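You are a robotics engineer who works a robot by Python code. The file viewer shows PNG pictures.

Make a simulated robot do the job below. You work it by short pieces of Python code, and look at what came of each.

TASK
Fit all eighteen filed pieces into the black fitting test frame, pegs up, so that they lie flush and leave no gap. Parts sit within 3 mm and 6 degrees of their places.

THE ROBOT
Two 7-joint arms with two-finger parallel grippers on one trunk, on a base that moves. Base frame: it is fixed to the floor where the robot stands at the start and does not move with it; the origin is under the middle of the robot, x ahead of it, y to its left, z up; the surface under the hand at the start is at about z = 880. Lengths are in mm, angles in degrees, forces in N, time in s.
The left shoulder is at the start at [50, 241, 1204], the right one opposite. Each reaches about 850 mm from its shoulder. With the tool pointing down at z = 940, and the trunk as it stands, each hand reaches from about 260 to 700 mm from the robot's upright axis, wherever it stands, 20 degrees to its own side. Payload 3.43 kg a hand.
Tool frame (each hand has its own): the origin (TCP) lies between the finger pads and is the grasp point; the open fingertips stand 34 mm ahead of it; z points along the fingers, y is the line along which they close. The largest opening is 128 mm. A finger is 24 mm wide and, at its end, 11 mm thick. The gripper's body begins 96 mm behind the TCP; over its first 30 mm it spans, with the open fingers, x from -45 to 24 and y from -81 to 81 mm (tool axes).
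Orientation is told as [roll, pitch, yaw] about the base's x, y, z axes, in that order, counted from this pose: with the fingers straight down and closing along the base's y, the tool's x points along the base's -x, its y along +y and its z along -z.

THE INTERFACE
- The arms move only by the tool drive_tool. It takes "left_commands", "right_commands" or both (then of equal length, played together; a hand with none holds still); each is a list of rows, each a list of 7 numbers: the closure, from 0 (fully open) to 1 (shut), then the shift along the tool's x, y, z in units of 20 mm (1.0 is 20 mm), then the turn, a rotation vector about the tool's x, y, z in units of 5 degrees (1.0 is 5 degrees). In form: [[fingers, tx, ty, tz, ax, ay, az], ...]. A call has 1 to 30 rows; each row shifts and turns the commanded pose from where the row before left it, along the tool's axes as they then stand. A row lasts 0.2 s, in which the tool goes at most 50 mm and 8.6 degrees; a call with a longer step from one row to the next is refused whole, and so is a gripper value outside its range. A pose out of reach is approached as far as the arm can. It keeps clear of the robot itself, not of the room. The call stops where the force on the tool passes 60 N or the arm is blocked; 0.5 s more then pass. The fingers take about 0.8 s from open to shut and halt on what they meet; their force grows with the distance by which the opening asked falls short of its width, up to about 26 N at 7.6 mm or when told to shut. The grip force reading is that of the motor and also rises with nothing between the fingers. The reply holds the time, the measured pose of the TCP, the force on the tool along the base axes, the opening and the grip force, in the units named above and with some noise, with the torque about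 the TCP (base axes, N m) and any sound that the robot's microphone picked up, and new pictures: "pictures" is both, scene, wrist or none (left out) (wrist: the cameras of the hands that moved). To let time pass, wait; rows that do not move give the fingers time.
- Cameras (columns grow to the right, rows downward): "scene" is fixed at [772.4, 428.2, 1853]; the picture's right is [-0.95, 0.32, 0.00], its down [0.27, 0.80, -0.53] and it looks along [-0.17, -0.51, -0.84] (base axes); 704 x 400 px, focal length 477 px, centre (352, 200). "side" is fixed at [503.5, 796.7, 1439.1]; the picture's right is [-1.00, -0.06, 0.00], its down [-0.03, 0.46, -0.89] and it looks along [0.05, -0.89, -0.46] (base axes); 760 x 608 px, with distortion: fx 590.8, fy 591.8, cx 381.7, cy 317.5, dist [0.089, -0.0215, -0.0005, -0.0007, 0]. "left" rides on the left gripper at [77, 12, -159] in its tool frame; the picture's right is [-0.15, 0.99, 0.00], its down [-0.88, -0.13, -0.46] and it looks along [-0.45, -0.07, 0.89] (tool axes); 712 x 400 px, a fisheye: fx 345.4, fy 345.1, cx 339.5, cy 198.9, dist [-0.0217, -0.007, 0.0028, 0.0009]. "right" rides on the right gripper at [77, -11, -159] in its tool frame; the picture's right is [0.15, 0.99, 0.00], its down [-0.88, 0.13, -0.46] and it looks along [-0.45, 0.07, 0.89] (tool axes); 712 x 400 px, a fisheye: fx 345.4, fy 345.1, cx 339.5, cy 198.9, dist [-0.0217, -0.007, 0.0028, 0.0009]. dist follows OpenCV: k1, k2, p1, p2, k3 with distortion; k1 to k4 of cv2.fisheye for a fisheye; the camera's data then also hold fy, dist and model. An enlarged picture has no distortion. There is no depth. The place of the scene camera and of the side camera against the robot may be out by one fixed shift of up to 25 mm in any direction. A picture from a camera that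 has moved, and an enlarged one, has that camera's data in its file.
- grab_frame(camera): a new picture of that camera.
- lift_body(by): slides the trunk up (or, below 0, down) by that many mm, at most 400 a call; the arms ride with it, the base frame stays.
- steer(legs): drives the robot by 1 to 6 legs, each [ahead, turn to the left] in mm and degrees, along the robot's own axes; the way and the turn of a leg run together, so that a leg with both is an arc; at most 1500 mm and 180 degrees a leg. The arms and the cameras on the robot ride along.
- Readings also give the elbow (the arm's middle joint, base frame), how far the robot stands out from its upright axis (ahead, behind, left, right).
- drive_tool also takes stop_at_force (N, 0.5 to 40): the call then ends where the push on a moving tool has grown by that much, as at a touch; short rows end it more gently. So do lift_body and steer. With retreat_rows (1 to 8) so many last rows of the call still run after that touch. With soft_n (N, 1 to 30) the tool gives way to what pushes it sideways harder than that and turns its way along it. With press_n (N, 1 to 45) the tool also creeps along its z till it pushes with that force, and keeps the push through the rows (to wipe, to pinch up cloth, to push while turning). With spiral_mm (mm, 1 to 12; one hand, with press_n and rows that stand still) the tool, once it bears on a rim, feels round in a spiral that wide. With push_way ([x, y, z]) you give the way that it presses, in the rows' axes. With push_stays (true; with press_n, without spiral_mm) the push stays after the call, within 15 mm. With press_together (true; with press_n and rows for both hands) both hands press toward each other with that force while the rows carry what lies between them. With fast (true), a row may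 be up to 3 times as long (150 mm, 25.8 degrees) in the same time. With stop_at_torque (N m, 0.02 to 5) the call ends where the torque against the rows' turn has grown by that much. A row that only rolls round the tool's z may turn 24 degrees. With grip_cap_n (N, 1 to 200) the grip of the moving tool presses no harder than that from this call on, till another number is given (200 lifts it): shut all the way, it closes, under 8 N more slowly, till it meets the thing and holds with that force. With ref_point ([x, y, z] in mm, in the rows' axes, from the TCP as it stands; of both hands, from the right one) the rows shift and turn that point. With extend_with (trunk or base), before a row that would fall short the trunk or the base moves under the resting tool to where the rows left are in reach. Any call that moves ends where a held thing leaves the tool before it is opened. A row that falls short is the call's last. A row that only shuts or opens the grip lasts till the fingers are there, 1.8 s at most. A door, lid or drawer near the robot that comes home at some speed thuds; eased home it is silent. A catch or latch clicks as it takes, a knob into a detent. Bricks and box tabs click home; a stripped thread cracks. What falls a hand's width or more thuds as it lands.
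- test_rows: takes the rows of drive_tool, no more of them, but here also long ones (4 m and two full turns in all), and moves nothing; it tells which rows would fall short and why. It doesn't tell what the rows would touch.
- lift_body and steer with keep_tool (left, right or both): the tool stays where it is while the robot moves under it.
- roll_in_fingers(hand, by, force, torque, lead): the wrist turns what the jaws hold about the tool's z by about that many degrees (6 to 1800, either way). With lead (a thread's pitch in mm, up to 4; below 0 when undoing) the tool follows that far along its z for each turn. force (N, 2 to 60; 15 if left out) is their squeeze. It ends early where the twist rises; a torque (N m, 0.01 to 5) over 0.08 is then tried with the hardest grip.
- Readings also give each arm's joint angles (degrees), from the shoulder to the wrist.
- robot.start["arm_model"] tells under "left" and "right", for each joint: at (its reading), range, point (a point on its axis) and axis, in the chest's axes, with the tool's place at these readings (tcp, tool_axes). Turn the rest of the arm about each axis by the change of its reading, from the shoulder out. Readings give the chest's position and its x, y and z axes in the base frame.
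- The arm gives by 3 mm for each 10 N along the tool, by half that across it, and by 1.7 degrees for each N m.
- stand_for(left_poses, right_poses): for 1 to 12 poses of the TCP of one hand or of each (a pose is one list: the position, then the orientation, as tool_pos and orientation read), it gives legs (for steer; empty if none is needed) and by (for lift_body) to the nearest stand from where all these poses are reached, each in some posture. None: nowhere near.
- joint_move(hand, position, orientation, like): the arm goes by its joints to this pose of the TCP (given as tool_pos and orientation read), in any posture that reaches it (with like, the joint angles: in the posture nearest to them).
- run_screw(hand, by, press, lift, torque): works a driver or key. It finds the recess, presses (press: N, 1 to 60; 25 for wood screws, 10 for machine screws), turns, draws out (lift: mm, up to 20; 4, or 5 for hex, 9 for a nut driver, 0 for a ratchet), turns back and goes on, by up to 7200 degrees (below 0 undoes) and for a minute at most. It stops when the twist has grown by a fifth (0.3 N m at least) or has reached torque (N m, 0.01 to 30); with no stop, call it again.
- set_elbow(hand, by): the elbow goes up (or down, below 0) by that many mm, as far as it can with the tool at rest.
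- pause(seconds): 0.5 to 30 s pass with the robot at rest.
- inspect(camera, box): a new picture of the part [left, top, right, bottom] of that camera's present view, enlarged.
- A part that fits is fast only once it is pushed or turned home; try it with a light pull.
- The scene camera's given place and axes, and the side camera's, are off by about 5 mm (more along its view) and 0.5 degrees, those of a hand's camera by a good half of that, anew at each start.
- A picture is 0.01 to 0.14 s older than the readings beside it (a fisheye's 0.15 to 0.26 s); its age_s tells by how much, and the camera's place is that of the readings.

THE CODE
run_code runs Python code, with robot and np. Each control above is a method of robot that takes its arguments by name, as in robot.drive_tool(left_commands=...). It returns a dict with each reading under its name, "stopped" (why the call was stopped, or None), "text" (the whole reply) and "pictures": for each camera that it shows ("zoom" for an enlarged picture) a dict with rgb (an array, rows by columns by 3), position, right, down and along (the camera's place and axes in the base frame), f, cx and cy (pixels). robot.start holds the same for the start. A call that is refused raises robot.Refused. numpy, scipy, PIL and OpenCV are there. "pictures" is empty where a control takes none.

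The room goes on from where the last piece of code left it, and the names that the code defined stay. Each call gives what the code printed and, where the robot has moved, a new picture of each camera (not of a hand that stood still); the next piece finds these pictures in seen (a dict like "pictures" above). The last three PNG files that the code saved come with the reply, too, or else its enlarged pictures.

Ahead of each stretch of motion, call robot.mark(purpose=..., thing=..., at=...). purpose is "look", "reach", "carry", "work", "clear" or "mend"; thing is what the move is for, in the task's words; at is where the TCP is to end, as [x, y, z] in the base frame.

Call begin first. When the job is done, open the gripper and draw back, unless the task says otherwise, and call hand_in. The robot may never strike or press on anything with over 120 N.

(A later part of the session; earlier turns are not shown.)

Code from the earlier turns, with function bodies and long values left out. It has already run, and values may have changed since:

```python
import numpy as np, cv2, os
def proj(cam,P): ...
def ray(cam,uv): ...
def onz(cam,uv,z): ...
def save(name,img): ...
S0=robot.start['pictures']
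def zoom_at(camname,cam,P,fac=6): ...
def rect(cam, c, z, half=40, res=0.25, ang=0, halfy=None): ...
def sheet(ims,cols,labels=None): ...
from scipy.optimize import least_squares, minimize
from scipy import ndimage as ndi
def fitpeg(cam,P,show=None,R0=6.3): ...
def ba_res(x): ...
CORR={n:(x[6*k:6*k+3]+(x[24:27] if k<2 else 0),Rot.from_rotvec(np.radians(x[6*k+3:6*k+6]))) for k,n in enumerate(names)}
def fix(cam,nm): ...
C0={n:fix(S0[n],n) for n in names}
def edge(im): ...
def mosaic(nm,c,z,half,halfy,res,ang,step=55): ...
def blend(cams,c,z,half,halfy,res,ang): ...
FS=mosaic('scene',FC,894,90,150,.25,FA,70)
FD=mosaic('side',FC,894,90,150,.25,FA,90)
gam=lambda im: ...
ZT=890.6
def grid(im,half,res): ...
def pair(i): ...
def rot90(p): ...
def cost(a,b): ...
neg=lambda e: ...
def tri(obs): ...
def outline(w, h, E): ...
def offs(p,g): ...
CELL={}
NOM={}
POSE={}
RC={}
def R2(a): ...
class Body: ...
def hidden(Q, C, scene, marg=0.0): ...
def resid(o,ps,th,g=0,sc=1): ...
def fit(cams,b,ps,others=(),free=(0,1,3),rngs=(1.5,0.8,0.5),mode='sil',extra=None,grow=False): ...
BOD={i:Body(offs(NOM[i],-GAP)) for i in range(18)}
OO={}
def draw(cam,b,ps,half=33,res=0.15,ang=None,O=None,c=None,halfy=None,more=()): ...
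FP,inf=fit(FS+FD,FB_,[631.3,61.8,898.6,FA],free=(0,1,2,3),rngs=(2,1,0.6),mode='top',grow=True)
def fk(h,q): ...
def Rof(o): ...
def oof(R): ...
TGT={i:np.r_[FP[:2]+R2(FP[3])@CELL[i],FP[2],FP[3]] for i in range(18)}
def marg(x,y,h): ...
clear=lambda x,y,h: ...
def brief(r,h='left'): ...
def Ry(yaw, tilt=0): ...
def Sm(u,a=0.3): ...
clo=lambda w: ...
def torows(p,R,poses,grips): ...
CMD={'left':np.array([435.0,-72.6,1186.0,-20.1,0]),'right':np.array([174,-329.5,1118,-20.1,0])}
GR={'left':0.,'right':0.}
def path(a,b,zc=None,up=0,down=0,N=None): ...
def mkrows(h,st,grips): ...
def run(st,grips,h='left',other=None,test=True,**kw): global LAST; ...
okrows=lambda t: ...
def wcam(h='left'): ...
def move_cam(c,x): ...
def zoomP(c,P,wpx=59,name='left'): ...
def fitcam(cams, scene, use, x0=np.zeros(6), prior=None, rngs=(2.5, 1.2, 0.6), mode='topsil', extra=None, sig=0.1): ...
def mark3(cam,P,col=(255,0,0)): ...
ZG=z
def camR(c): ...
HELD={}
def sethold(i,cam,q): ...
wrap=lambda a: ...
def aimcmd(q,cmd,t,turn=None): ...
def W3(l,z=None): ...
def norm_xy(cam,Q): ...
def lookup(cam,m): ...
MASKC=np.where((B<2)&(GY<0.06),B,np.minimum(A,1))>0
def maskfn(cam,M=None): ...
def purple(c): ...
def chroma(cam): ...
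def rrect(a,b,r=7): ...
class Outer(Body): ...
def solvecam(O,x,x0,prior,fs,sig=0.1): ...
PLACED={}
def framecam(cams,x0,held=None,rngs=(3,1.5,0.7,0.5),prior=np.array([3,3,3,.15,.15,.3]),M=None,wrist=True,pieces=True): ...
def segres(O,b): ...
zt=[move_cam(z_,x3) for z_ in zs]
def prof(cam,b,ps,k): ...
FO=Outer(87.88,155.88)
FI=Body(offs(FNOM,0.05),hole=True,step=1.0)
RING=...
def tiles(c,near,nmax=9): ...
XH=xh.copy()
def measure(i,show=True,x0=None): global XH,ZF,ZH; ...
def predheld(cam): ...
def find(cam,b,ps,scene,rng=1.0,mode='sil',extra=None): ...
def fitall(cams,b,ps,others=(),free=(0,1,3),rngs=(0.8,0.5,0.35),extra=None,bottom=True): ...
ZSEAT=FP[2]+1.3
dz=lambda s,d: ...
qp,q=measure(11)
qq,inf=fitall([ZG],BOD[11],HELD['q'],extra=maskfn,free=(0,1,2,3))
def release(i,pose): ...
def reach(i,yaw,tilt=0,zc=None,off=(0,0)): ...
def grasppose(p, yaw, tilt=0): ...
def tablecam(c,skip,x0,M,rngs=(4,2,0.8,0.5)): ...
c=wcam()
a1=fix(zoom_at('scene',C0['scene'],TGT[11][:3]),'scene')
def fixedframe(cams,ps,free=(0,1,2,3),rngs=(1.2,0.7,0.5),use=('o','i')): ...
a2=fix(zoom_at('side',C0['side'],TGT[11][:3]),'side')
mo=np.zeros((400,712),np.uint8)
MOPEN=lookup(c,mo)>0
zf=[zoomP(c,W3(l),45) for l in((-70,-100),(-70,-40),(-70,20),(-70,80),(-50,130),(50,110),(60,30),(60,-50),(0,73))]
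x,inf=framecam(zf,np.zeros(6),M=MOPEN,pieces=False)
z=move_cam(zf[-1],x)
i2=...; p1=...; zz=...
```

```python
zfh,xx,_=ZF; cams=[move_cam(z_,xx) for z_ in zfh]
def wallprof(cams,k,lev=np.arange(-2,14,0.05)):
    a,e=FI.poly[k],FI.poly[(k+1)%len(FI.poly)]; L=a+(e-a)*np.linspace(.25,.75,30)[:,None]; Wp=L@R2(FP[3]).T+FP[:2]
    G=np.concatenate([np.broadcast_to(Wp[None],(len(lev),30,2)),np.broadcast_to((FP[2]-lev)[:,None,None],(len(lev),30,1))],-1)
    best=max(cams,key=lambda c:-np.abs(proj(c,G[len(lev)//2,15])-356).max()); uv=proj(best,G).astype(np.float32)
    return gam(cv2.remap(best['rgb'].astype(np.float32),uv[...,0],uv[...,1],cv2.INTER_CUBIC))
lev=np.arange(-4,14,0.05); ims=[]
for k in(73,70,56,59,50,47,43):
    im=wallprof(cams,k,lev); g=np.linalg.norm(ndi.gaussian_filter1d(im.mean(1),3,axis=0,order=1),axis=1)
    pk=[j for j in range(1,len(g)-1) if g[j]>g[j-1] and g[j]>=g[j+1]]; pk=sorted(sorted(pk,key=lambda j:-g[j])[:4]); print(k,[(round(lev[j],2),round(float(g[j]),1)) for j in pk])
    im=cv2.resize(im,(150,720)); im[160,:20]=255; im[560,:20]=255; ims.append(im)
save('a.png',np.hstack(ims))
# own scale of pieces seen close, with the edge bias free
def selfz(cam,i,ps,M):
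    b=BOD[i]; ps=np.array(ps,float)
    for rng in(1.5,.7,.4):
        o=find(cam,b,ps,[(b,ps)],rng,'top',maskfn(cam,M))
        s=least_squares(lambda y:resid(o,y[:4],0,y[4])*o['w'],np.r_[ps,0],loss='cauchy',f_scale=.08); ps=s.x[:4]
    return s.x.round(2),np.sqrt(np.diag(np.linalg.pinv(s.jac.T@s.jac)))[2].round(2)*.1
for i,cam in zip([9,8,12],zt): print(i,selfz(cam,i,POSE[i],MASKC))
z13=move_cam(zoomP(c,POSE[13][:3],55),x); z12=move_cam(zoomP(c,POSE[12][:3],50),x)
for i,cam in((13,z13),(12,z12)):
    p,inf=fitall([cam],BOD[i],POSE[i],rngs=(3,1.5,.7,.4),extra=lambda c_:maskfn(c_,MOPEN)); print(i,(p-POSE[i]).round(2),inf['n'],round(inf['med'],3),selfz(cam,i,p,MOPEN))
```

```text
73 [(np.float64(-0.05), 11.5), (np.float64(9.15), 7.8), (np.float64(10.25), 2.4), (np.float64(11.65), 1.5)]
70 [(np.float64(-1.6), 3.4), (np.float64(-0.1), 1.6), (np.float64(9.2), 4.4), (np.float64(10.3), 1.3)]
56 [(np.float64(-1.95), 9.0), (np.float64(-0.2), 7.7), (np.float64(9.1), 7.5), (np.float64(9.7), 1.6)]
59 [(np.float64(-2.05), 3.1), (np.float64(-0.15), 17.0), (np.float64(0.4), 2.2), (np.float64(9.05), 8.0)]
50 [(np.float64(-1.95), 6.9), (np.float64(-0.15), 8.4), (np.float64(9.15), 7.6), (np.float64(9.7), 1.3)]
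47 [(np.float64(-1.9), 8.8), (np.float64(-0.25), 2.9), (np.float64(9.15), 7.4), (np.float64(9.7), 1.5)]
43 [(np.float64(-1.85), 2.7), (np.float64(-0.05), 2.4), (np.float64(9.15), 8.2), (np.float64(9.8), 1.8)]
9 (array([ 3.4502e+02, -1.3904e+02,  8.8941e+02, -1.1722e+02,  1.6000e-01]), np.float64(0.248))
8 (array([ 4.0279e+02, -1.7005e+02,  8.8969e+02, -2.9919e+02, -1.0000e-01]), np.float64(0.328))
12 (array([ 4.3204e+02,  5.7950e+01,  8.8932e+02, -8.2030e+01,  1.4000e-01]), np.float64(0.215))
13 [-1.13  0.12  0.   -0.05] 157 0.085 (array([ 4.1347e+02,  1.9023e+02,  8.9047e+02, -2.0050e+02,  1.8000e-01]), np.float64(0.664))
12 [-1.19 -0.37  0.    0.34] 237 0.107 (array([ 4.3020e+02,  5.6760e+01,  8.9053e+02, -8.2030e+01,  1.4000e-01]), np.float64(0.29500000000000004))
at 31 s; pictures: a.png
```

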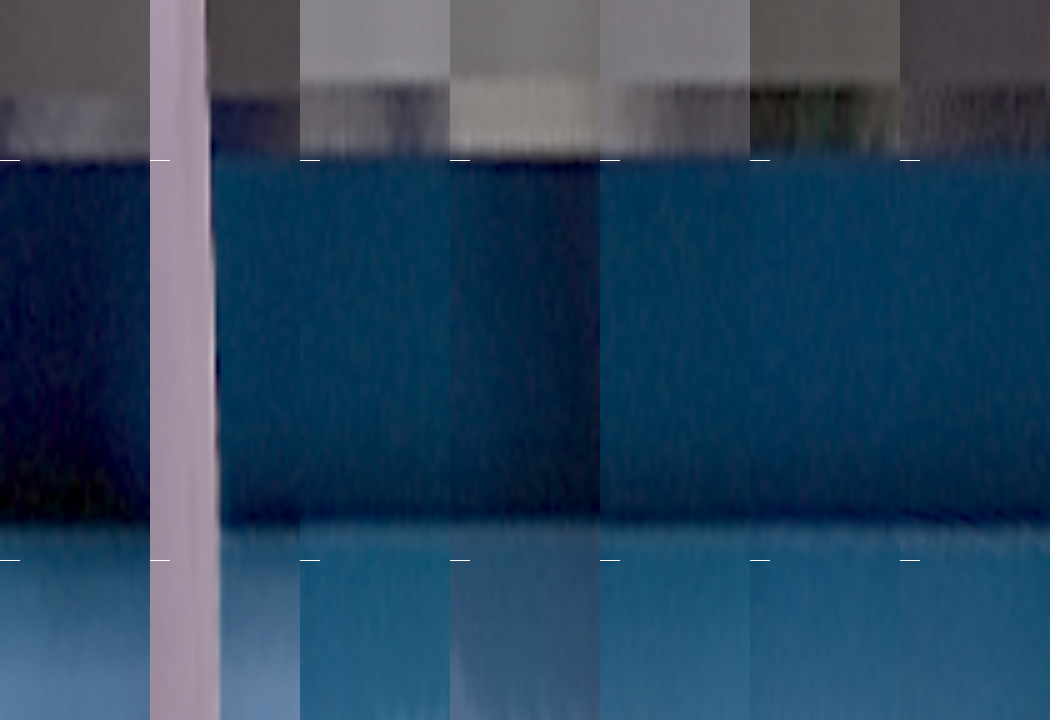

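```python
KS=1.0056; ctr=np.r_[FP[:2],ZT]; sh_=np.array([0,-0.46,0])
for i in range(18): POSE[i][:3]=ctr+KS*(POSE[i][:3]-ctr)+sh_
for n in('scene','side'):
    p=C0[n]['position']; newp=ctr+KS*(p-ctr)+sh_; CORR[n]=(newp-S0[n]['position'],CORR[n][1]); C0[n]=fix(S0[n],n)
FP[2]=898.5; ZSEAT=898.6
for i in range(18): TGT[i][2]=ZSEAT
def loc2w(i,e): return np.r_[TGT[i][:2]+R2(FP[3])@np.array(e[:2]),ZSEAT,FP[3]+e[2]]
def w2loc(i,p): return np.r_[R2(-FP[3])@(p[:2]-TGT[i][:2]),wrap(p[3]-FP[3])]
PLACED[11]=loc2w(11,[-0.2,0.39,0.1])
# clearance model
NB={i:Body(NOM[i]) for i in range(18)}; CON=[]
for i in range(18):
    P=NOM[i]+CELL[i]
    for a_,b_ in zip(P,np.roll(P,-1,0)):
        t=(b_-a_)/np.linalg.norm(b_-a_); n=np.array([t[1],-t[0]]); m=(a_+b_)/2+n*0.7
        js=[j for j in range(18) if j!=i and NB[j].dist((m-CELL[j])[None])[0]<0]; j=js[0] if js else -1
        if j==-1 or j>i:
            for p in(a_,b_):
                row=np.zeros(54)
                for k,s in((i,-1),(j,1)):
                    if k>=0: l=p-CELL[k]; row[3*k:3*k+3]=s*np.array([n[0],n[1],np.radians(n@[-l[1],l[0]])])
                CON.append((i,j,0.4 if j<0 else 0.8,row))
CA=np.array([c_[3] for c_ in CON]); CG=np.array([c_[2] for c_ in CON]); CI=np.array([c_[:2] for c_ in CON])
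def state():
    s=np.zeros(54)
    for j,p in PLACED.items(): s[3*j:3*j+3]=w2loc(j,p)
    return s
def margin(i,e):
    s=state(); s[3*i:3*i+3]=e; o=np.where(CI[:,0]==i,CI[:,1],CI[:,0]); k=(CI==i).any(1)&np.isin(o,list(PLACED)+[-1])
    cl=CG+CA@s; return {int(j):round(float(cl[k&(o==j)].min()),2) for j in np.unique(o[k])}
def best(i):
    s=state(); fr=np.concatenate([[3*j,3*j+1,3*j+2] for j in range(18) if j not in PLACED or j==i]); k=np.abs(CA[:,fr]).sum(1)>0
    def f(y):
        s[fr]=y; w=np.exp(-(CG+CA@s-0.5)[k]/0.12); return w.sum(),-(w@CA[k][:,fr])/0.12
    r=minimize(f,np.zeros(len(fr)),jac=True,method='L-BFGS-B'); s[fr]=r.x; return s[3*i:3*i+3].copy()
print({i:(best(i).round(2).tolist(),margin(i,best(i))) for i in(13,9,8,12,0)})
def locate(c,skip,x0,M,rngs=(4,2,0.8,0.5),prior=np.array([4,4,4,.15,.15,.3])):
    ids,zs=tablecam(c,skip,x0,M); L=[]
    for j,z_ in zip(ids,zs): L.append((z_,z_['rgb'],BOD[j],POSE[j],'top'))
    P=np.array([W3(l) for l in RING]); uv=proj(c,P); d=np.linalg.norm(P[:,:2]-c['position'][:2],axis=1)
    ok=(uv[:,0]>60)&(uv[:,0]<650)&(uv[:,1]>10)&(uv[:,1]<270)&~maskfn(c,M)(P,c['position'])&(d<250)
    fr=[k for k in np.argsort(d) if ok[k]][:5] if len(ids)<3 else []
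    for k in fr:
        z_=zoomP(c,P[k],48); L.append((z_,chroma(z_)['rgb'],FI,FP,'top'))
    x=np.array(x0,float)
    if not L: return x,dict(n=0,med=0,sd=np.ones(6)*9,ids=[],fr=[])
    def ex2(cc):
        m=maskfn(cc,M)
        def f(Q,C):
            h=m(Q,C)
            for j,p in PLACED.items(): h|=BOD[j].dist((Q[:,:2]-p[:2])@R2(p[3]))<3
            return h
        return f
    for rng in rngs:
        O=[]
        for z_,im,b,ps,mode in L:
            cc=move_cam(z_,x); cc['rgb']=im
            o=find(cc,b,ps,[(b,ps)]+([(BOD[j],p) for j,p in PLACED.items()] if b is FI else []),rng,mode,ex2(cc))
            if o is not None and len(o['P']): o['b']=b;o['ps']=ps;O.append(o)
        s=solvecam(O,x,np.array(x0,float),prior,max(0.08,rng*0.15)); x=s.x
    return x,dict(O=O,n=len(s.fun),med=float(np.median(np.abs(s.fun))),sd=np.sqrt(np.diag(np.linalg.pinv(s.jac.T@s.jac)))*0.1,ids=ids,fr=fr)
def precheck(i):
    # piece seen in the camera as the readings place it: is it where expected, and how does it lie to the fingers
    global XT
    c=wcam(); z=zoomP(c,POSE[i][:3],58); p=POSE[i].copy(); zc=move_cam(z,XT); bestf=None
    for d in((0,0),(2,0),(-2,0),(0,2),(0,-2)):
        q,inf=fitall([zc],BOD[i],p+[d[0],d[1],0,0],rngs=(3,1.5,.8,.5),extra=lambda c_:maskfn(c_,MOPEN),bottom=False)
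        sc=np.sum(np.concatenate([(np.abs(resid(o,q,0))<0.25)*o['w'] for o in inf['O']]))
        if bestf is None or sc>bestf[0]: bestf=(sc,q,inf)
    sc,q,inf=bestf; XT=XT.copy(); XT[:2]-=q[:2]-p[:2]
    R=camR(zc); a=CMD['left']; Rt=Ry(a[3],a[4])
    tcp=move_cam(z,XT)['position']-Rt@CAMP2; g=grasppose(p,a[3],a[4])
    print(' pre: score',round(sc),'n',inf['n'],'med',round(inf['med'],3),'shift',(q-p).round(2),'tcp-cmd',(tcp-a[:3]).round(2))
    save('p.png',draw(zc,BOD[i],q,36,0.16,O=inf['O'],ang=a[3]))
    return sc,q-p,tcp-a[:3]
def grasp(i,off=(0,0,0)):
    global XT,ZG
    a=CMD['left']; g=grasppose(POSE[i],a[3],a[4]); g[:3]+=off
    f=lambda u,v:a+(g-a)*[u,u,v,1,1]
    r=run([f(.7,.15),f(1,.55),f(1,.9),g,g,g],[clo(30)]*3+[1.0]*3,test=False)
    return inhand(i)
def inhand(i):
    global XT,ZG
    c=wcam(); z=zoomP(c,POSE[i][:3],56); p=POSE[i]
    q,inf=fitall([move_cam(z,XT)],BOD[i],p,rngs=(2.5,1.2,.6),extra=maskfn); x0=XT.copy(); x0[:2]-=q[:2]-p[:2]
    x,inf=locate(c,[i],x0,MASKC); XT=x; z=move_cam(z,x); ZG=z
    q,i2=fitall([z],BOD[i],p,rngs=(2,1,.6,.35),extra=maskfn)
    sz=selfz(z,i,q,MASKC); sethold(i,z,q); a=CMD['left']
    print(' cam',x.round(2),inf['ids'],len(inf['fr']),'n',inf['n'],'med',round(inf['med'],3),'sd',inf['sd'][:3].round(2))
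    print(' in hand',(q-p).round(2),'n',i2['n'],'med',round(i2['med'],3),i2['sd'].round(2),'selfz',round(sz[0][2]-ZT,2),round(sz[1],2),'tool coords',(Ry(a[3],a[4]).T@(q[:3]-z['position'])+CAMP2).round(2))
    save('g.png',draw(z,BOD[i],q,36,0.12,O=i2['O'],ang=a[3])); return q
# camera's place in the tool frame, with y taken from the gripped peg of piece 11
v=Ry(-20).T@(np.r_[392.55,-92.83,890.6]-ZG['position'])*KS; print(v)
CAMP2=np.array([77,-v[1],-159.]); XT=np.array([-2.5,0.2,3,-.05,-.1,0])
sc,d,e=precheck(13)
```

```text
{13: ([0.23, 0.04, -0.07], {-1: 0.5}), 9: ([0.07, 0.04, 0.1], {-1: 0.37, 11: 0.52}), 8: ([0.12, 0.14, 0.16], {-1: 0.31}), 12: ([-0.19, -0.18, 0.04], {-1: 0.37}), 0: ([-0.05, 0.01, -0.12], {-1: 0.35, 11: 0.35})}
[-78.30084201 -12.64050592 199.48272535]
 pre: score 100 n 120 med 0.092 shift [ 1.1  -0.03  0.    0.26] tcp-cmd [-2.19 -2.08  3.  ]
at 31 s; pictures: p.png
```

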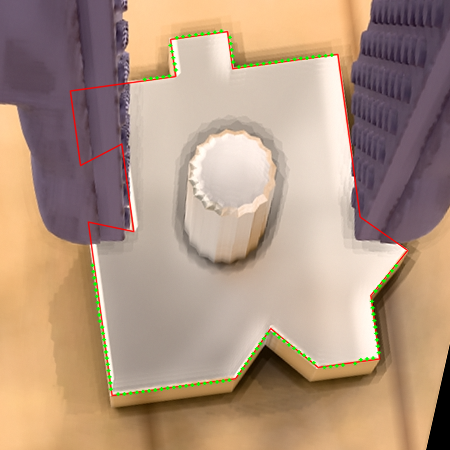

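```python
q=grasp(13,off=(-e[0],-e[1],-2.0))
```

```text
cmd [415.57 192.29 926.    62.     0.  ]
t 32.7 stop None pos [416.4, 192.9, 925.2] ori [0.1, 0.1, 62.0] F [-0.2, -0.1, 0.4] T [0.05, 0.03, -0.01] open 12.3 26.2 q [116.6, 77.9, -127.6, 131.0, 86.6, -77.9, 133.7] chest [0.1, -0.1, 1200.9]
 cam [-4.53  0.91  4.04 -0.07 -0.08  0.02] [12] 3 n 566 med 0.044 sd [0.04 0.06 0.07]
 in hand [-0.46  0.13  0.   -0.11] n 151 med 0.043 [0.03 0.02 0.06] selfz 0.6 0.46 tool coords [ 0.18  0.52 39.54]
at 33 s; pictures: scene, left, side, g.png
```

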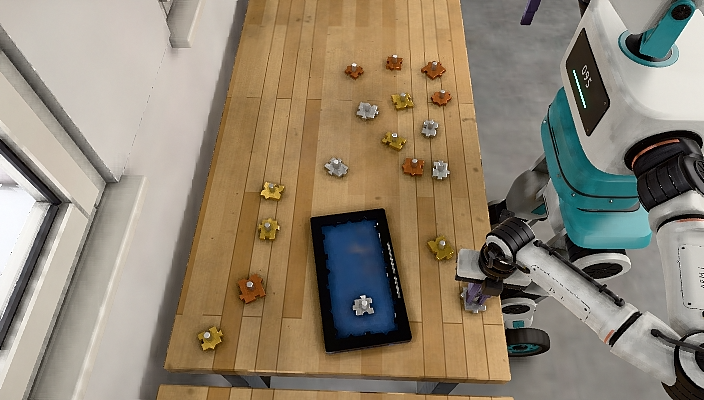

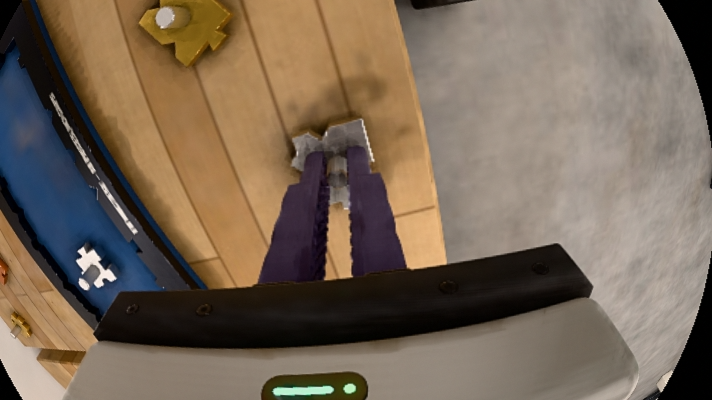

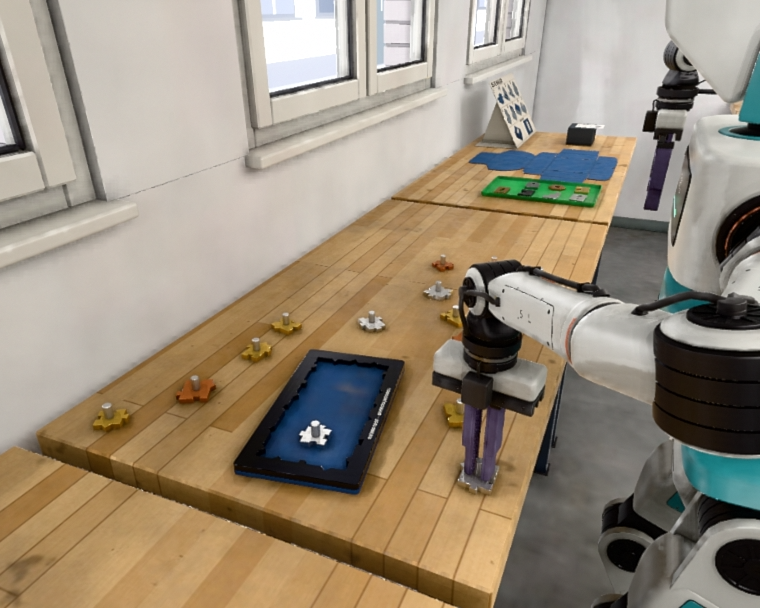

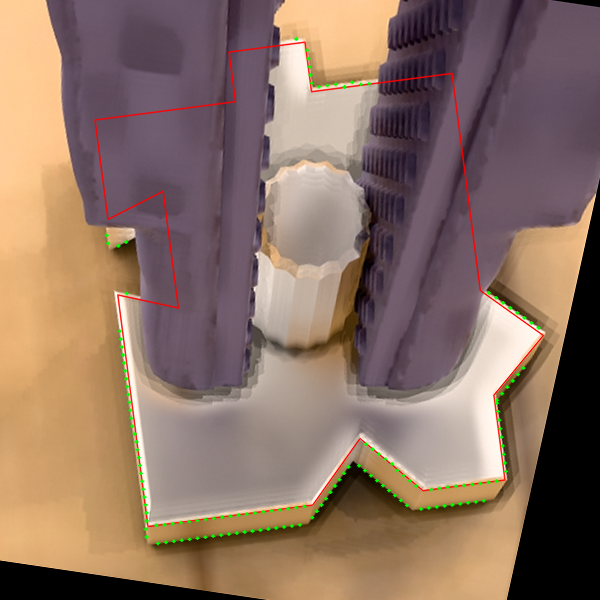

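```python
def carry(i,turn=None,h=14.5,zc=None,extra=(0,0,0)):
    a=CMD['left']; q=HELD['q']; t=loc2w(i,best(i)); d=wrap(t[3]-q[3]) if turn is None else turn+wrap(t[3]-q[3]-turn)
    tcp=ZG['position']-Ry(a[3],a[4])@CAMP2; Wd=tcp-a[:3]
    b=np.r_[t[:2]+R2(d)@(tcp[:2]-q[:2])-Wd[:2],a[2]+t[2]+h-q[2],a[3]+d,a[4]]; b[:3]+=extra
    robot.mark(purpose='carry',thing='filed piece %d into row %d, column %d of the frame'%(i,RC[i][0]+1,RC[i][1]+1),at=[float(b[0]),float(b[1]),float(b[2]-h)])
    st=path(a,b,zc=a[2]+54 if zc is None else zc,up=2,down=2)
    ns=min(3,30-len(st)); st=np.vstack([st]+[b]*ns)
    r=run(st,1.0)
    if r is not None and ns<3: run([b]*(3-ns),1.0,test=False)
    return r
def look(i,show=True,first=False):
    global XH
    if first: XH=XT.copy()
    qp,q=measure(i,show); m=(qp+q)/2; e=w2loc(i,m); print(' now',e.round(2),'h',round(m[2]-ZSEAT,2),'best',best(i).round(2),'margin',margin(i,e)); return m
def correct(i,m,h=10.9,aim=None,still=4):
    a=CMD['left']; t=loc2w(i,best(i) if aim is None else aim); t[2]+=h; b=aimcmd(m,a,t); f=lambda u,v:a+(b-a)*[u,u,v,u,1]
    return run([f(.7,.1),f(1,.45),f(1,.8),b]+[b]*still,1.0,test=False)
r=carry(13,turn=-170)
if r: m=look(13,first=True)
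```

```text
cmd [ 580.34   10.76  948.5  -107.78    0.  ]
t 39.0 stop None pos [580.9, 10.0, 947.3] ori [0.3, -0.2, -107.6] F [0.0, 0.3, -2.2] T [-0.01, -0.02, 0.01] open 12.3 26.0 q [98.9, 34.5, -107.6, 80.3, 99.5, -78.7, -43.6] chest [-1.0, -0.3, 1202.0]
cmd [ 580.34   10.76  948.5  -107.78    0.  ]
t 39.7 stop None pos [581.2, 10.1, 949.5] ori [0.3, -0.2, -107.6] F [0.2, 0.3, -1.9] T [0.02, 0.01, 0.01] open 12.3 25.7 q [98.9, 34.5, -107.6, 80.3, 99.5, -78.8, -43.6] chest [-1.0, -0.3, 1202.0]
 cam [-1.22 -0.44  3.17  0.02  0.08  0.02] n 909 med 0.036 sd [0.09 0.05 0.03]
 err pred [-0.65  0.53 13.57  0.08] tilt 0.36 | fit [-5.500e-01  6.200e-01  1.357e+01 -1.000e-02] 112 0.133 [0.04 0.02 0.06]
 now [-0.6   0.58  0.03] h 13.57 best [ 0.23  0.04 -0.07] margin {-1: -0.43}
at 40 s; pictures: scene, left, side, m.png
```

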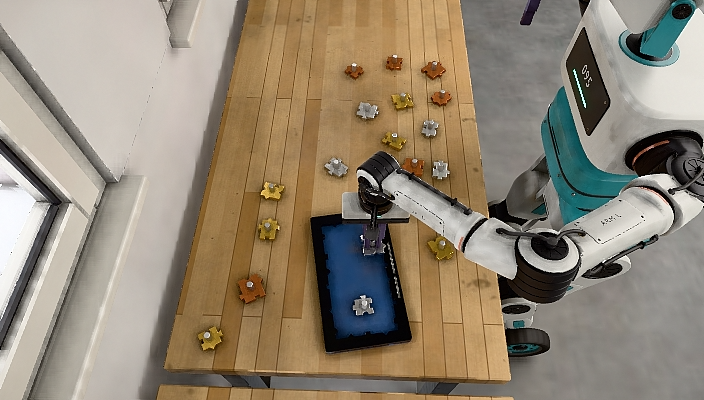

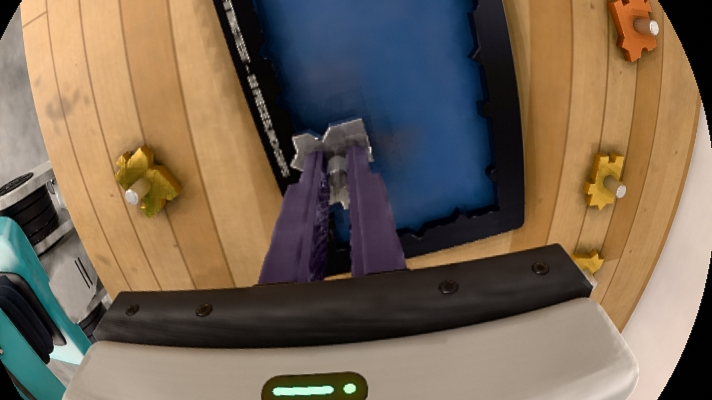

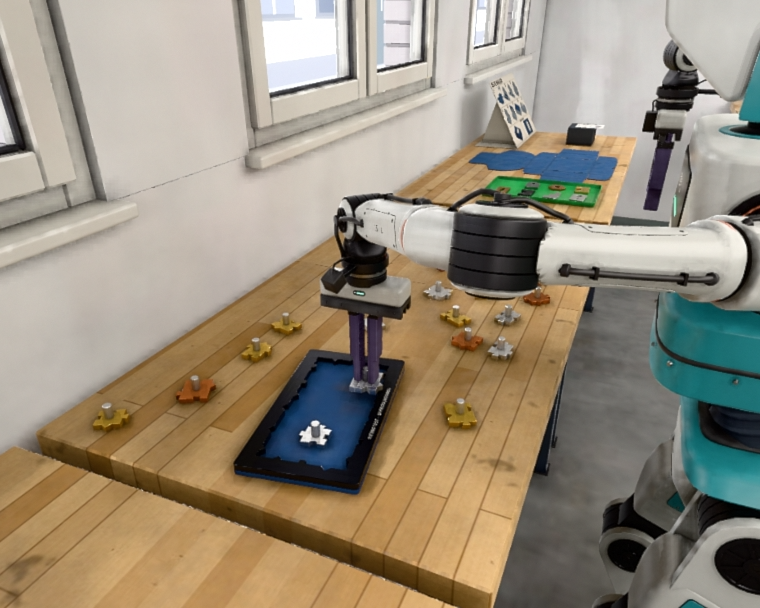

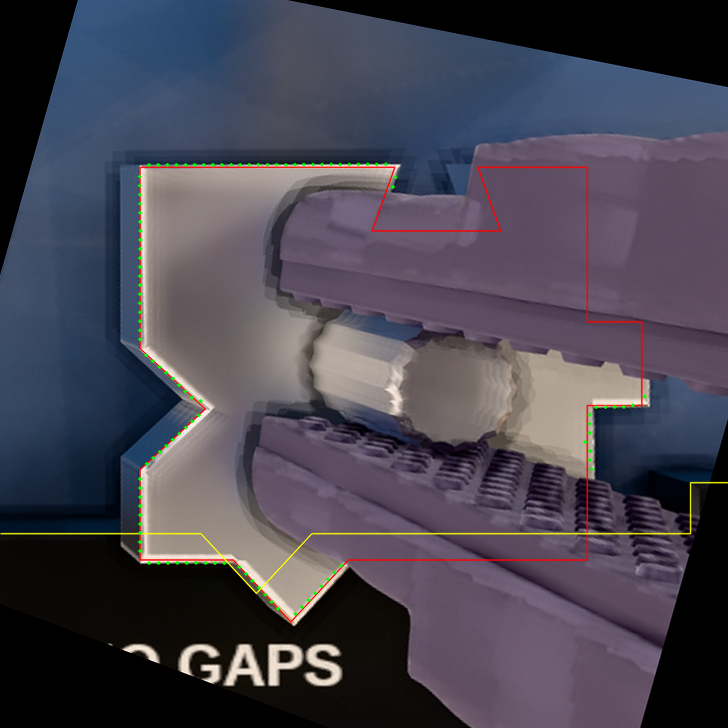

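```python
def inview(cam,R,half=36,res=0.1):
    # picture on the held piece's plane as fixed at the grasp
    Rc=camR(cam); o=cam['position']+Rc@HELD['p']; M=Rc@HELD['R']; a=np.arange(-half,half,res)+res/2; U,V_=np.meshgrid(a,a)
    P=o+(-V_)[...,None]*M[:,0]+(-U)[...,None]*M[:,1]; uv=proj(cam,P).astype(np.float32)
    return cv2.remap(cam['rgb'],uv[...,0],uv[...,1],cv2.INTER_CUBIC)
A=inview(ZG,None);B=inview(ZH,None)
ea=edge(A);eb=edge(B); o=np.dstack([np.clip(ea*1.2,0,255),np.clip(eb*1.2,0,255),np.clip(eb*1.2,0,255)])
save('a.png',np.hstack([A,B])); save('b.png',cv2.resize(o,None,fx=1.6,fy=1.6))
```

```text
at 40 s; pictures: a.png, b.png
```

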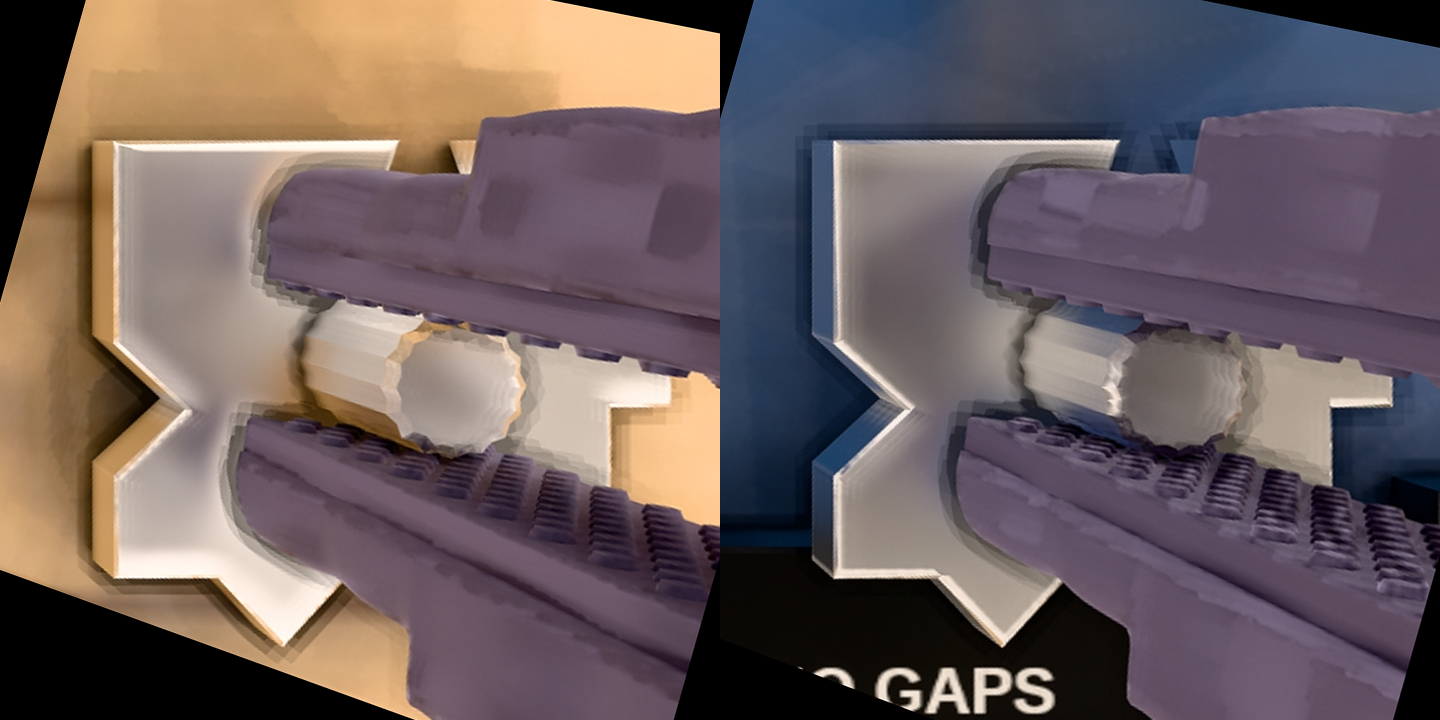

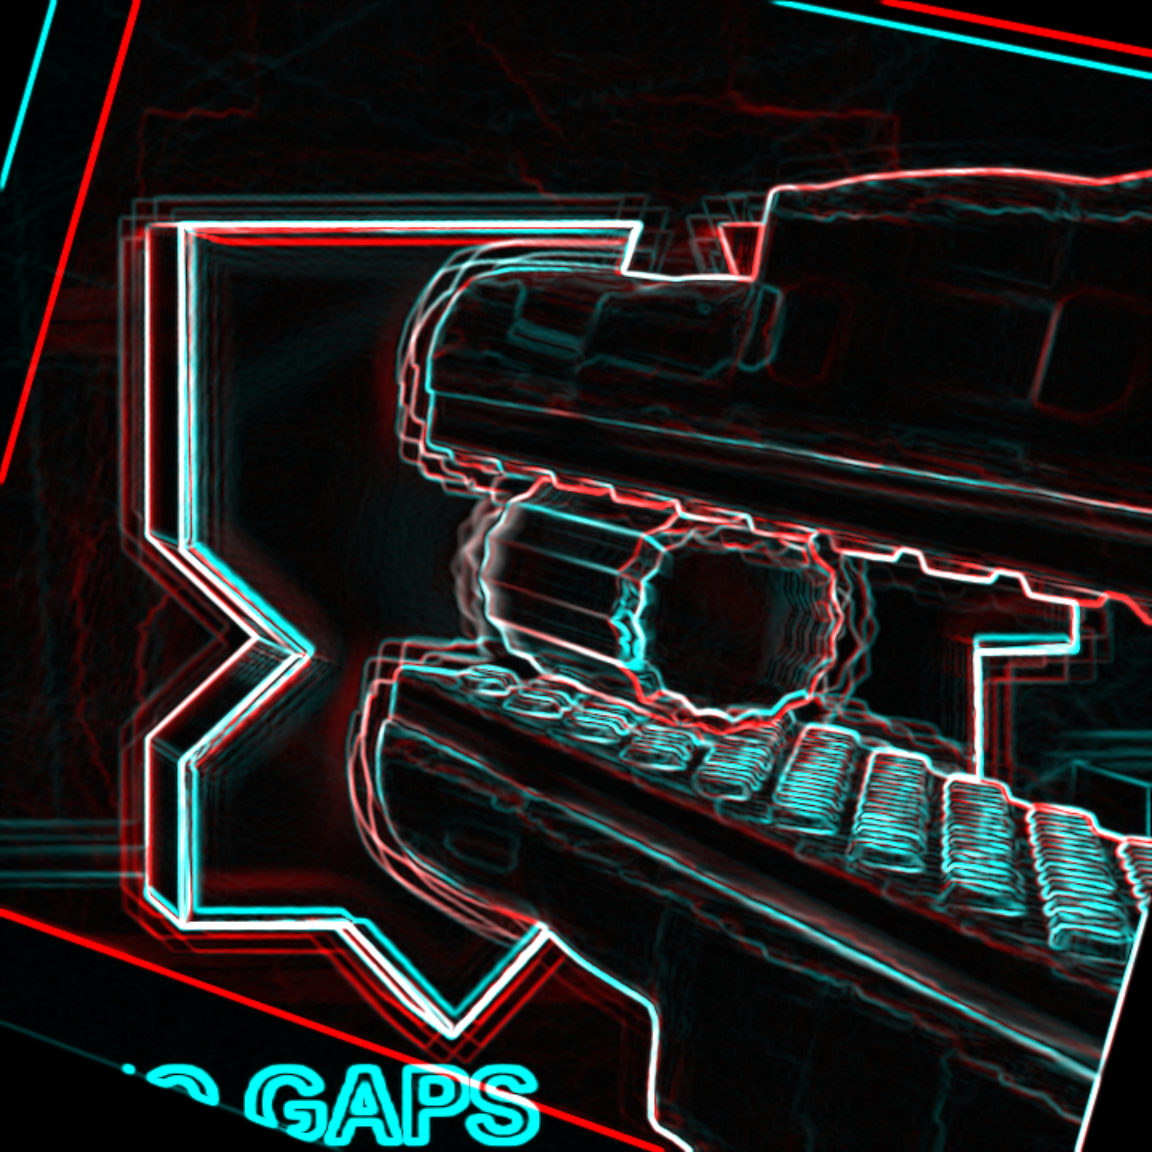

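```python
def classres(cam,i,q,g=None):
    b=BOD[i]; out={}
    for mode in('topsil','crease','sil'):
        o=find(cam,b,q,[(b,q)],0.5,mode,maskfn(cam)); r=resid(o,q,b.th)
        if mode=='sil': k=o['lev']==1; r=r[k]; K=o['K'][k]
        else: K=o['K']
        out[mode]={int(j):round(float(np.median(r[K==j])),2) for j in np.unique(K) if (K==j).sum()>2}
    return out
BOD={i:Body(offs(NOM[i],-0.24),th=9.05) for i in range(18)}
cm=HELD['cmd']; q,i2=fitall([ZG],BOD[13],HELD['q'],extra=maskfn); print((q-HELD['q']).round(2),i2['med'],classres(ZG,13,q))
for i,cam in zip([9,8,12],zt):
    p=np.array(selfz(cam,i,OO[i] and np.r_[ctr[:2]+(POSE[i][:2]-sh_[:2]-ctr[:2])/KS,ZT,POSE[i][3]],MASKC)[0]); print(i,p,classres(cam,i,p[:4]))
sethold(13,ZG,q); HELD['cmd']=cm
m=look(13); print(classres(ZH,13,m))
```

```text
[0.01 0.19 0.   0.05] 0.05267554047899026 {'topsil': {0: 0.13, 2: 0.13, 4: 0.15, 5: 0.07}, 'crease': {14: 0.05, 16: -0.03, 17: 0.05}, 'sil': {1: 0.03, 13: 0.13, 14: -0.01, 15: 0.01, 16: -0.02, 17: -0.01}}
9 [ 3.4502e+02 -1.3902e+02  8.8941e+02 -1.1722e+02  1.0000e-02] {'topsil': {1: 0.02, 8: 0.03, 10: 0.02, 12: 0.03, 13: -0.0, 14: 0.04, 15: -0.0, 18: 0.08, 19: -0.01}, 'crease': {0: 0.04, 3: -0.02, 4: 0.06, 5: -0.11, 6: 0.05, 7: -0.14, 9: -0.13, 11: -0.16}, 'sil': {0: -0.04, 3: 0.01, 4: -0.02, 5: 0.02, 6: -0.02, 7: 0.04, 9: 0.03}}
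8 [ 4.0284e+02 -1.6991e+02  8.8936e+02 -2.9926e+02  3.0000e-02] {'topsil': {0: 0.05, 1: -0.03, 2: 0.05, 4: 0.04, 5: 0.01, 6: 0.01, 7: 0.09, 14: 0.06}, 'crease': {3: -0.59, 12: 0.06, 13: -0.29, 15: -0.08, 16: 0.07, 17: -0.26}, 'sil': {12: -0.01, 13: -0.03, 15: -0.06, 16: -0.02, 17: -0.04}}
12 [ 4.3203e+02  5.7990e+01  8.8929e+02 -8.2000e+01  1.0000e-02] {'topsil': {0: 0.05, 1: -0.03, 2: -0.02, 4: 0.01, 8: 0.04, 11: 0.02, 14: -0.02, 15: 0.05, 17: -0.05}, 'crease': {3: -0.16, 5: -0.22, 6: 0.02, 7: -0.21, 9: -0.22, 10: 0.03, 12: 0.07, 13: 0.03}, 'sil': {5: -0.05, 6: -0.04, 7: -0.05, 9: -0.05, 10: -0.06, 12: -0.13, 13: -0.07}}
 cam [-1.01 -0.52  3.22  0.03  0.13  0.02] n 910 med 0.031 sd [0.09 0.05 0.03]
 err pred [-0.55  0.33 13.63  0.13] tilt 0.35 | fit [-0.51  0.45 13.63  0.09] 113 0.066 [0.04 0.02 0.07]
 now [-0.53  0.39  0.11] h 13.63 best [ 0.23  0.04 -0.07] margin {-1: -0.23}
{'topsil': {0: 0.14, 2: 0.18, 4: 0.3, 5: 0.05}, 'crease': {14: 0.07, 15: 0.01, 16: 0.02, 17: 0.09}, 'sil': {1: 0.07, 13: 0.11, 14: -0.01, 15: 0.03, 16: -0.06, 17: 0.0}}
at 40 s; pictures: m.png
```

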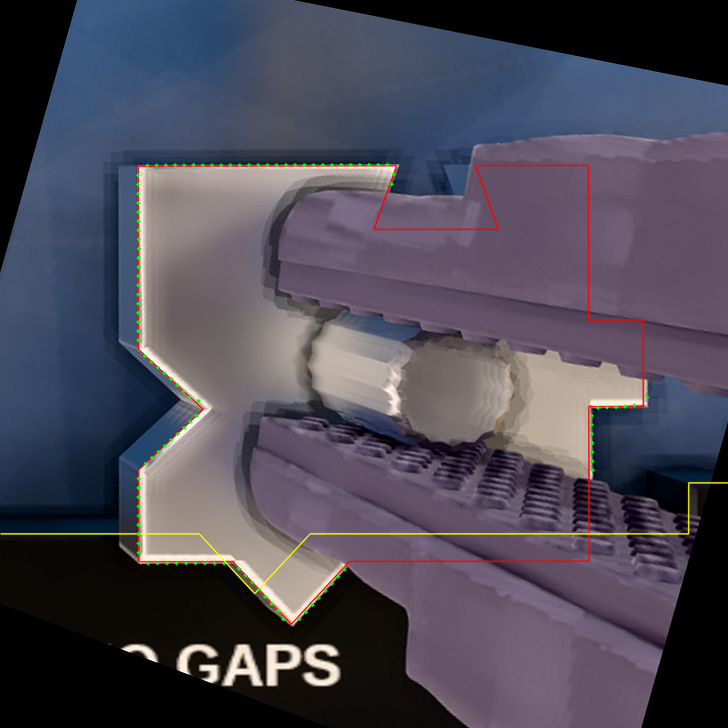

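```python
r=correct(13,m,aim=[0.25,0.0,0]); m=look(13)
```

```text
cmd [ 581.04   10.23  945.77 -107.89    0.  ]
t 41.4 stop None pos [581.5, 11.0, 945.7] ori [0.3, -0.2, -107.6] F [0.0, -0.4, -2.5] T [-0.02, 0.03, 0.01] open 12.3 26.1 q [98.6, 34.3, -107.6, 79.9, 99.4, -78.5, -43.8] chest [-1.0, -0.3, 1202.0]
 cam [-0.96 -0.17  3.38  0.08  0.09 -0.07] n 903 med 0.033 sd [0.09 0.05 0.03]
 err pred [ 0.72  0.34 10.74  0.14] tilt 0.37 | fit [ 0.79  0.46 10.74  0.1 ] 113 0.075 [0.04 0.02 0.07]
 now [0.76 0.4  0.12] h 10.74 best [ 0.23  0.04 -0.07] margin {-1: 0.64}
at 41 s; pictures: scene, left, side, m.png
```

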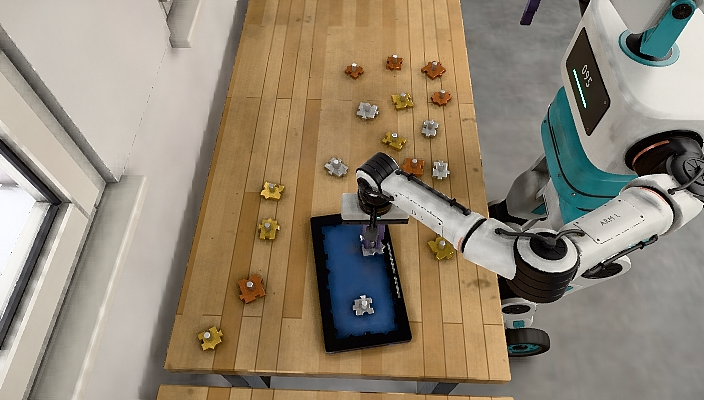

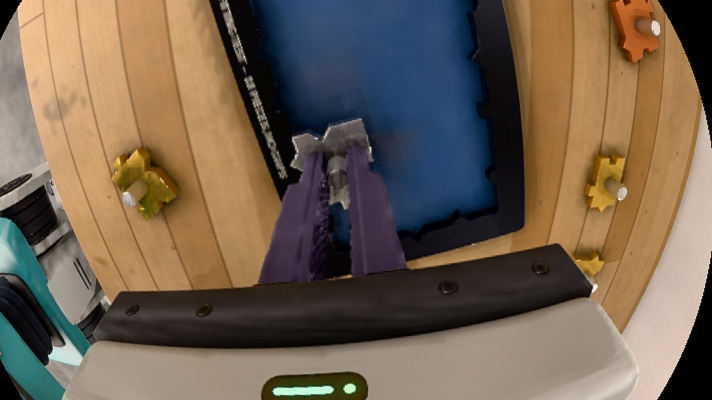

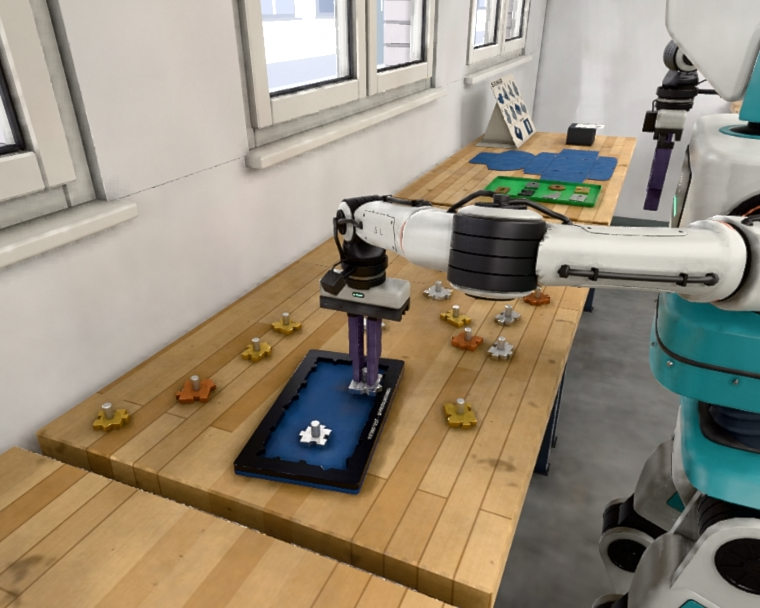

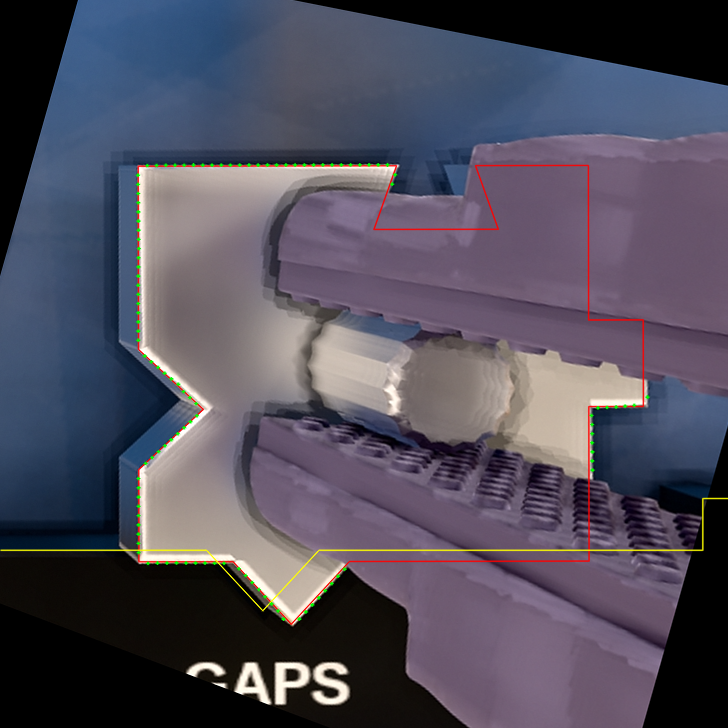

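```python
def mean(r):
    l=[l for l in r['text'].split('\n') if 'left_mean' in l]; return l[0] if l else ''
a=CMD['left'].copy(); d=np.r_[R2(FP[3])@[-0.5,-0.4],0,0,0]
zz=[0.5,1.5,2.7,3.9,5.0,6.0,6.8,7.3,7.5,7.5,7.5,7.5,7.5]; u=[0,0,.2,.4,.6,.8,1,1,1,1,1,1,1]
r=run([dz(a,-z_)+d*u_ for z_,u_ in zip(zz,u)],1.0,test=False,stop_at_force=4); print(mean(r)); m=look(13)
```

```text
cmd [ 580.48    9.93  938.27 -107.89    0.  ]
t 44.2 stop None pos [581.9, 9.7, 938.4] ori [0.3, -0.2, -107.6] F [1.3, 0.5, -1.3] T [0.0, -0.01, 0.01] open 12.3 25.8 q [97.8, 34.3, -107.7, 80.1, 98.8, -77.8, -43.6] chest [-1.0, -0.3, 1202.0]
left_mean force: [0.1, -0.2, -1.72]
 cam [-1.35  0.27  2.86  0.01 -0.05 -0.  ] n 855 med 0.032 sd [0.09 0.05 0.03]
 err pred [-0.21  0.    3.5   0.14] tilt 0.37 | fit [-0.12  0.08  3.5   0.1 ] 113 0.059 [0.04 0.03 0.08]
 now [-0.16  0.04  0.12] h 3.5 best [ 0.23  0.04 -0.07] margin {-1: 0.18}
at 44 s; pictures: scene, left, side, m.png
```

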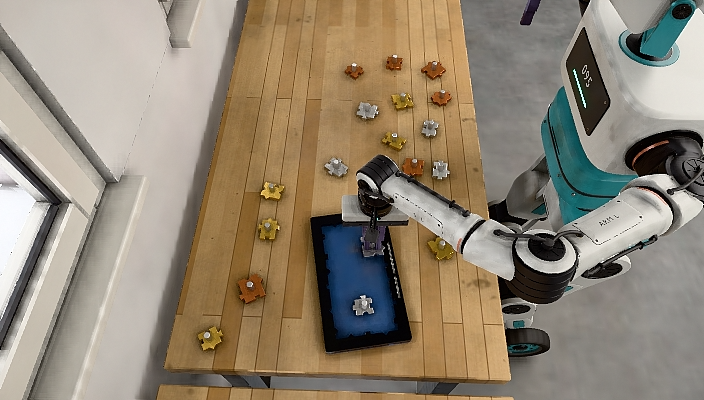

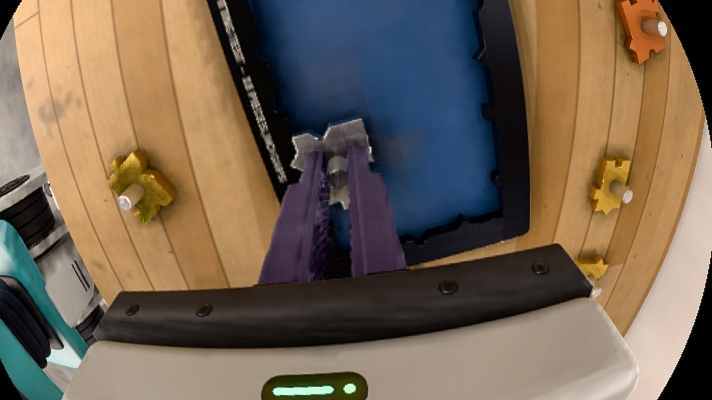

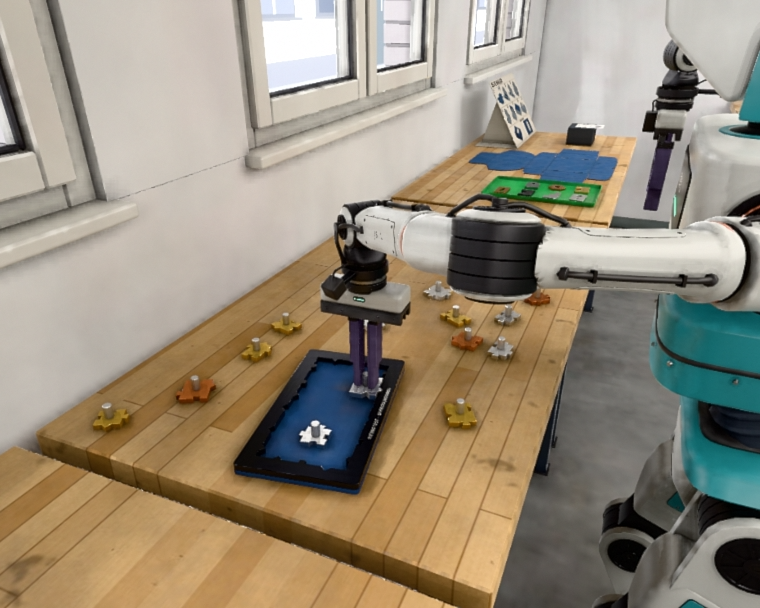

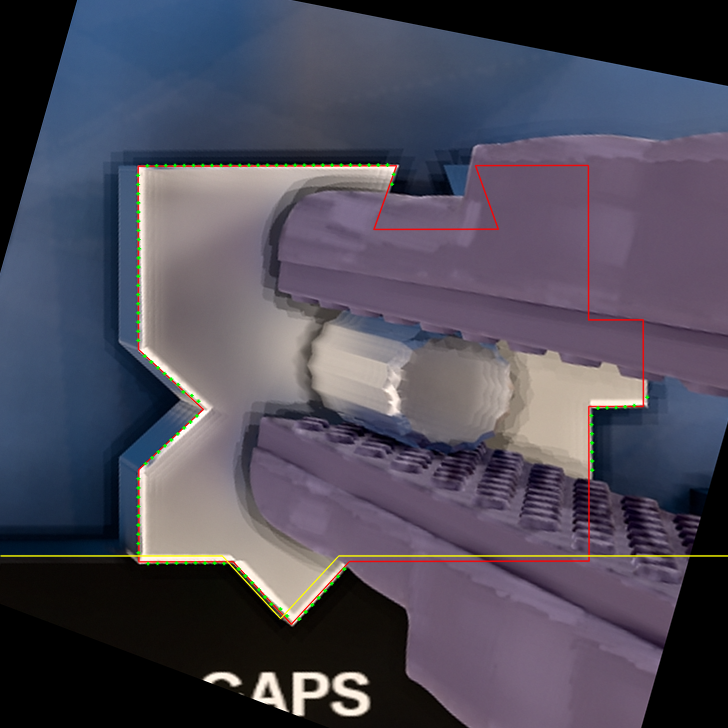

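```python
a=CMD['left'].copy(); d=np.r_[R2(FP[3])@[-0.9,0],0,0,0]
r=run([dz(a,-0.5)+d*.5,dz(a,-1)+d]+[dz(a,-1)+d]*4,1.0,test=False); print(mean(r)); m=look(13)
```

```text
cmd [ 579.59   10.09  937.27 -107.89    0.  ]
t 45.5 stop None pos [581.0, 10.1, 936.9] ori [0.3, -0.2, -107.6] F [2.2, -2.0, -0.8] T [0.01, -0.06, -0.09] open 12.3 26.4 q [97.8, 34.5, -107.7, 80.5, 98.6, -77.6, -43.4] chest [-0.9, -0.4, 1202.1]
left_mean force: [2.01, -0.94, -1.22]
 cam [-2.1   0.04  3.3   0.03  0.11 -0.08] n 868 med 0.034 sd [0.09 0.05 0.03]
 err pred [-0.52 -0.1   2.98  0.1 ] tilt 0.42 | fit [-0.38 -0.    2.98  0.05] 112 0.055 [0.03 0.03 0.1 ]
 now [-0.45 -0.05  0.08] h 2.98 best [ 0.23  0.04 -0.07] margin {-1: -0.08}
at 46 s; pictures: scene, side, m.png
```

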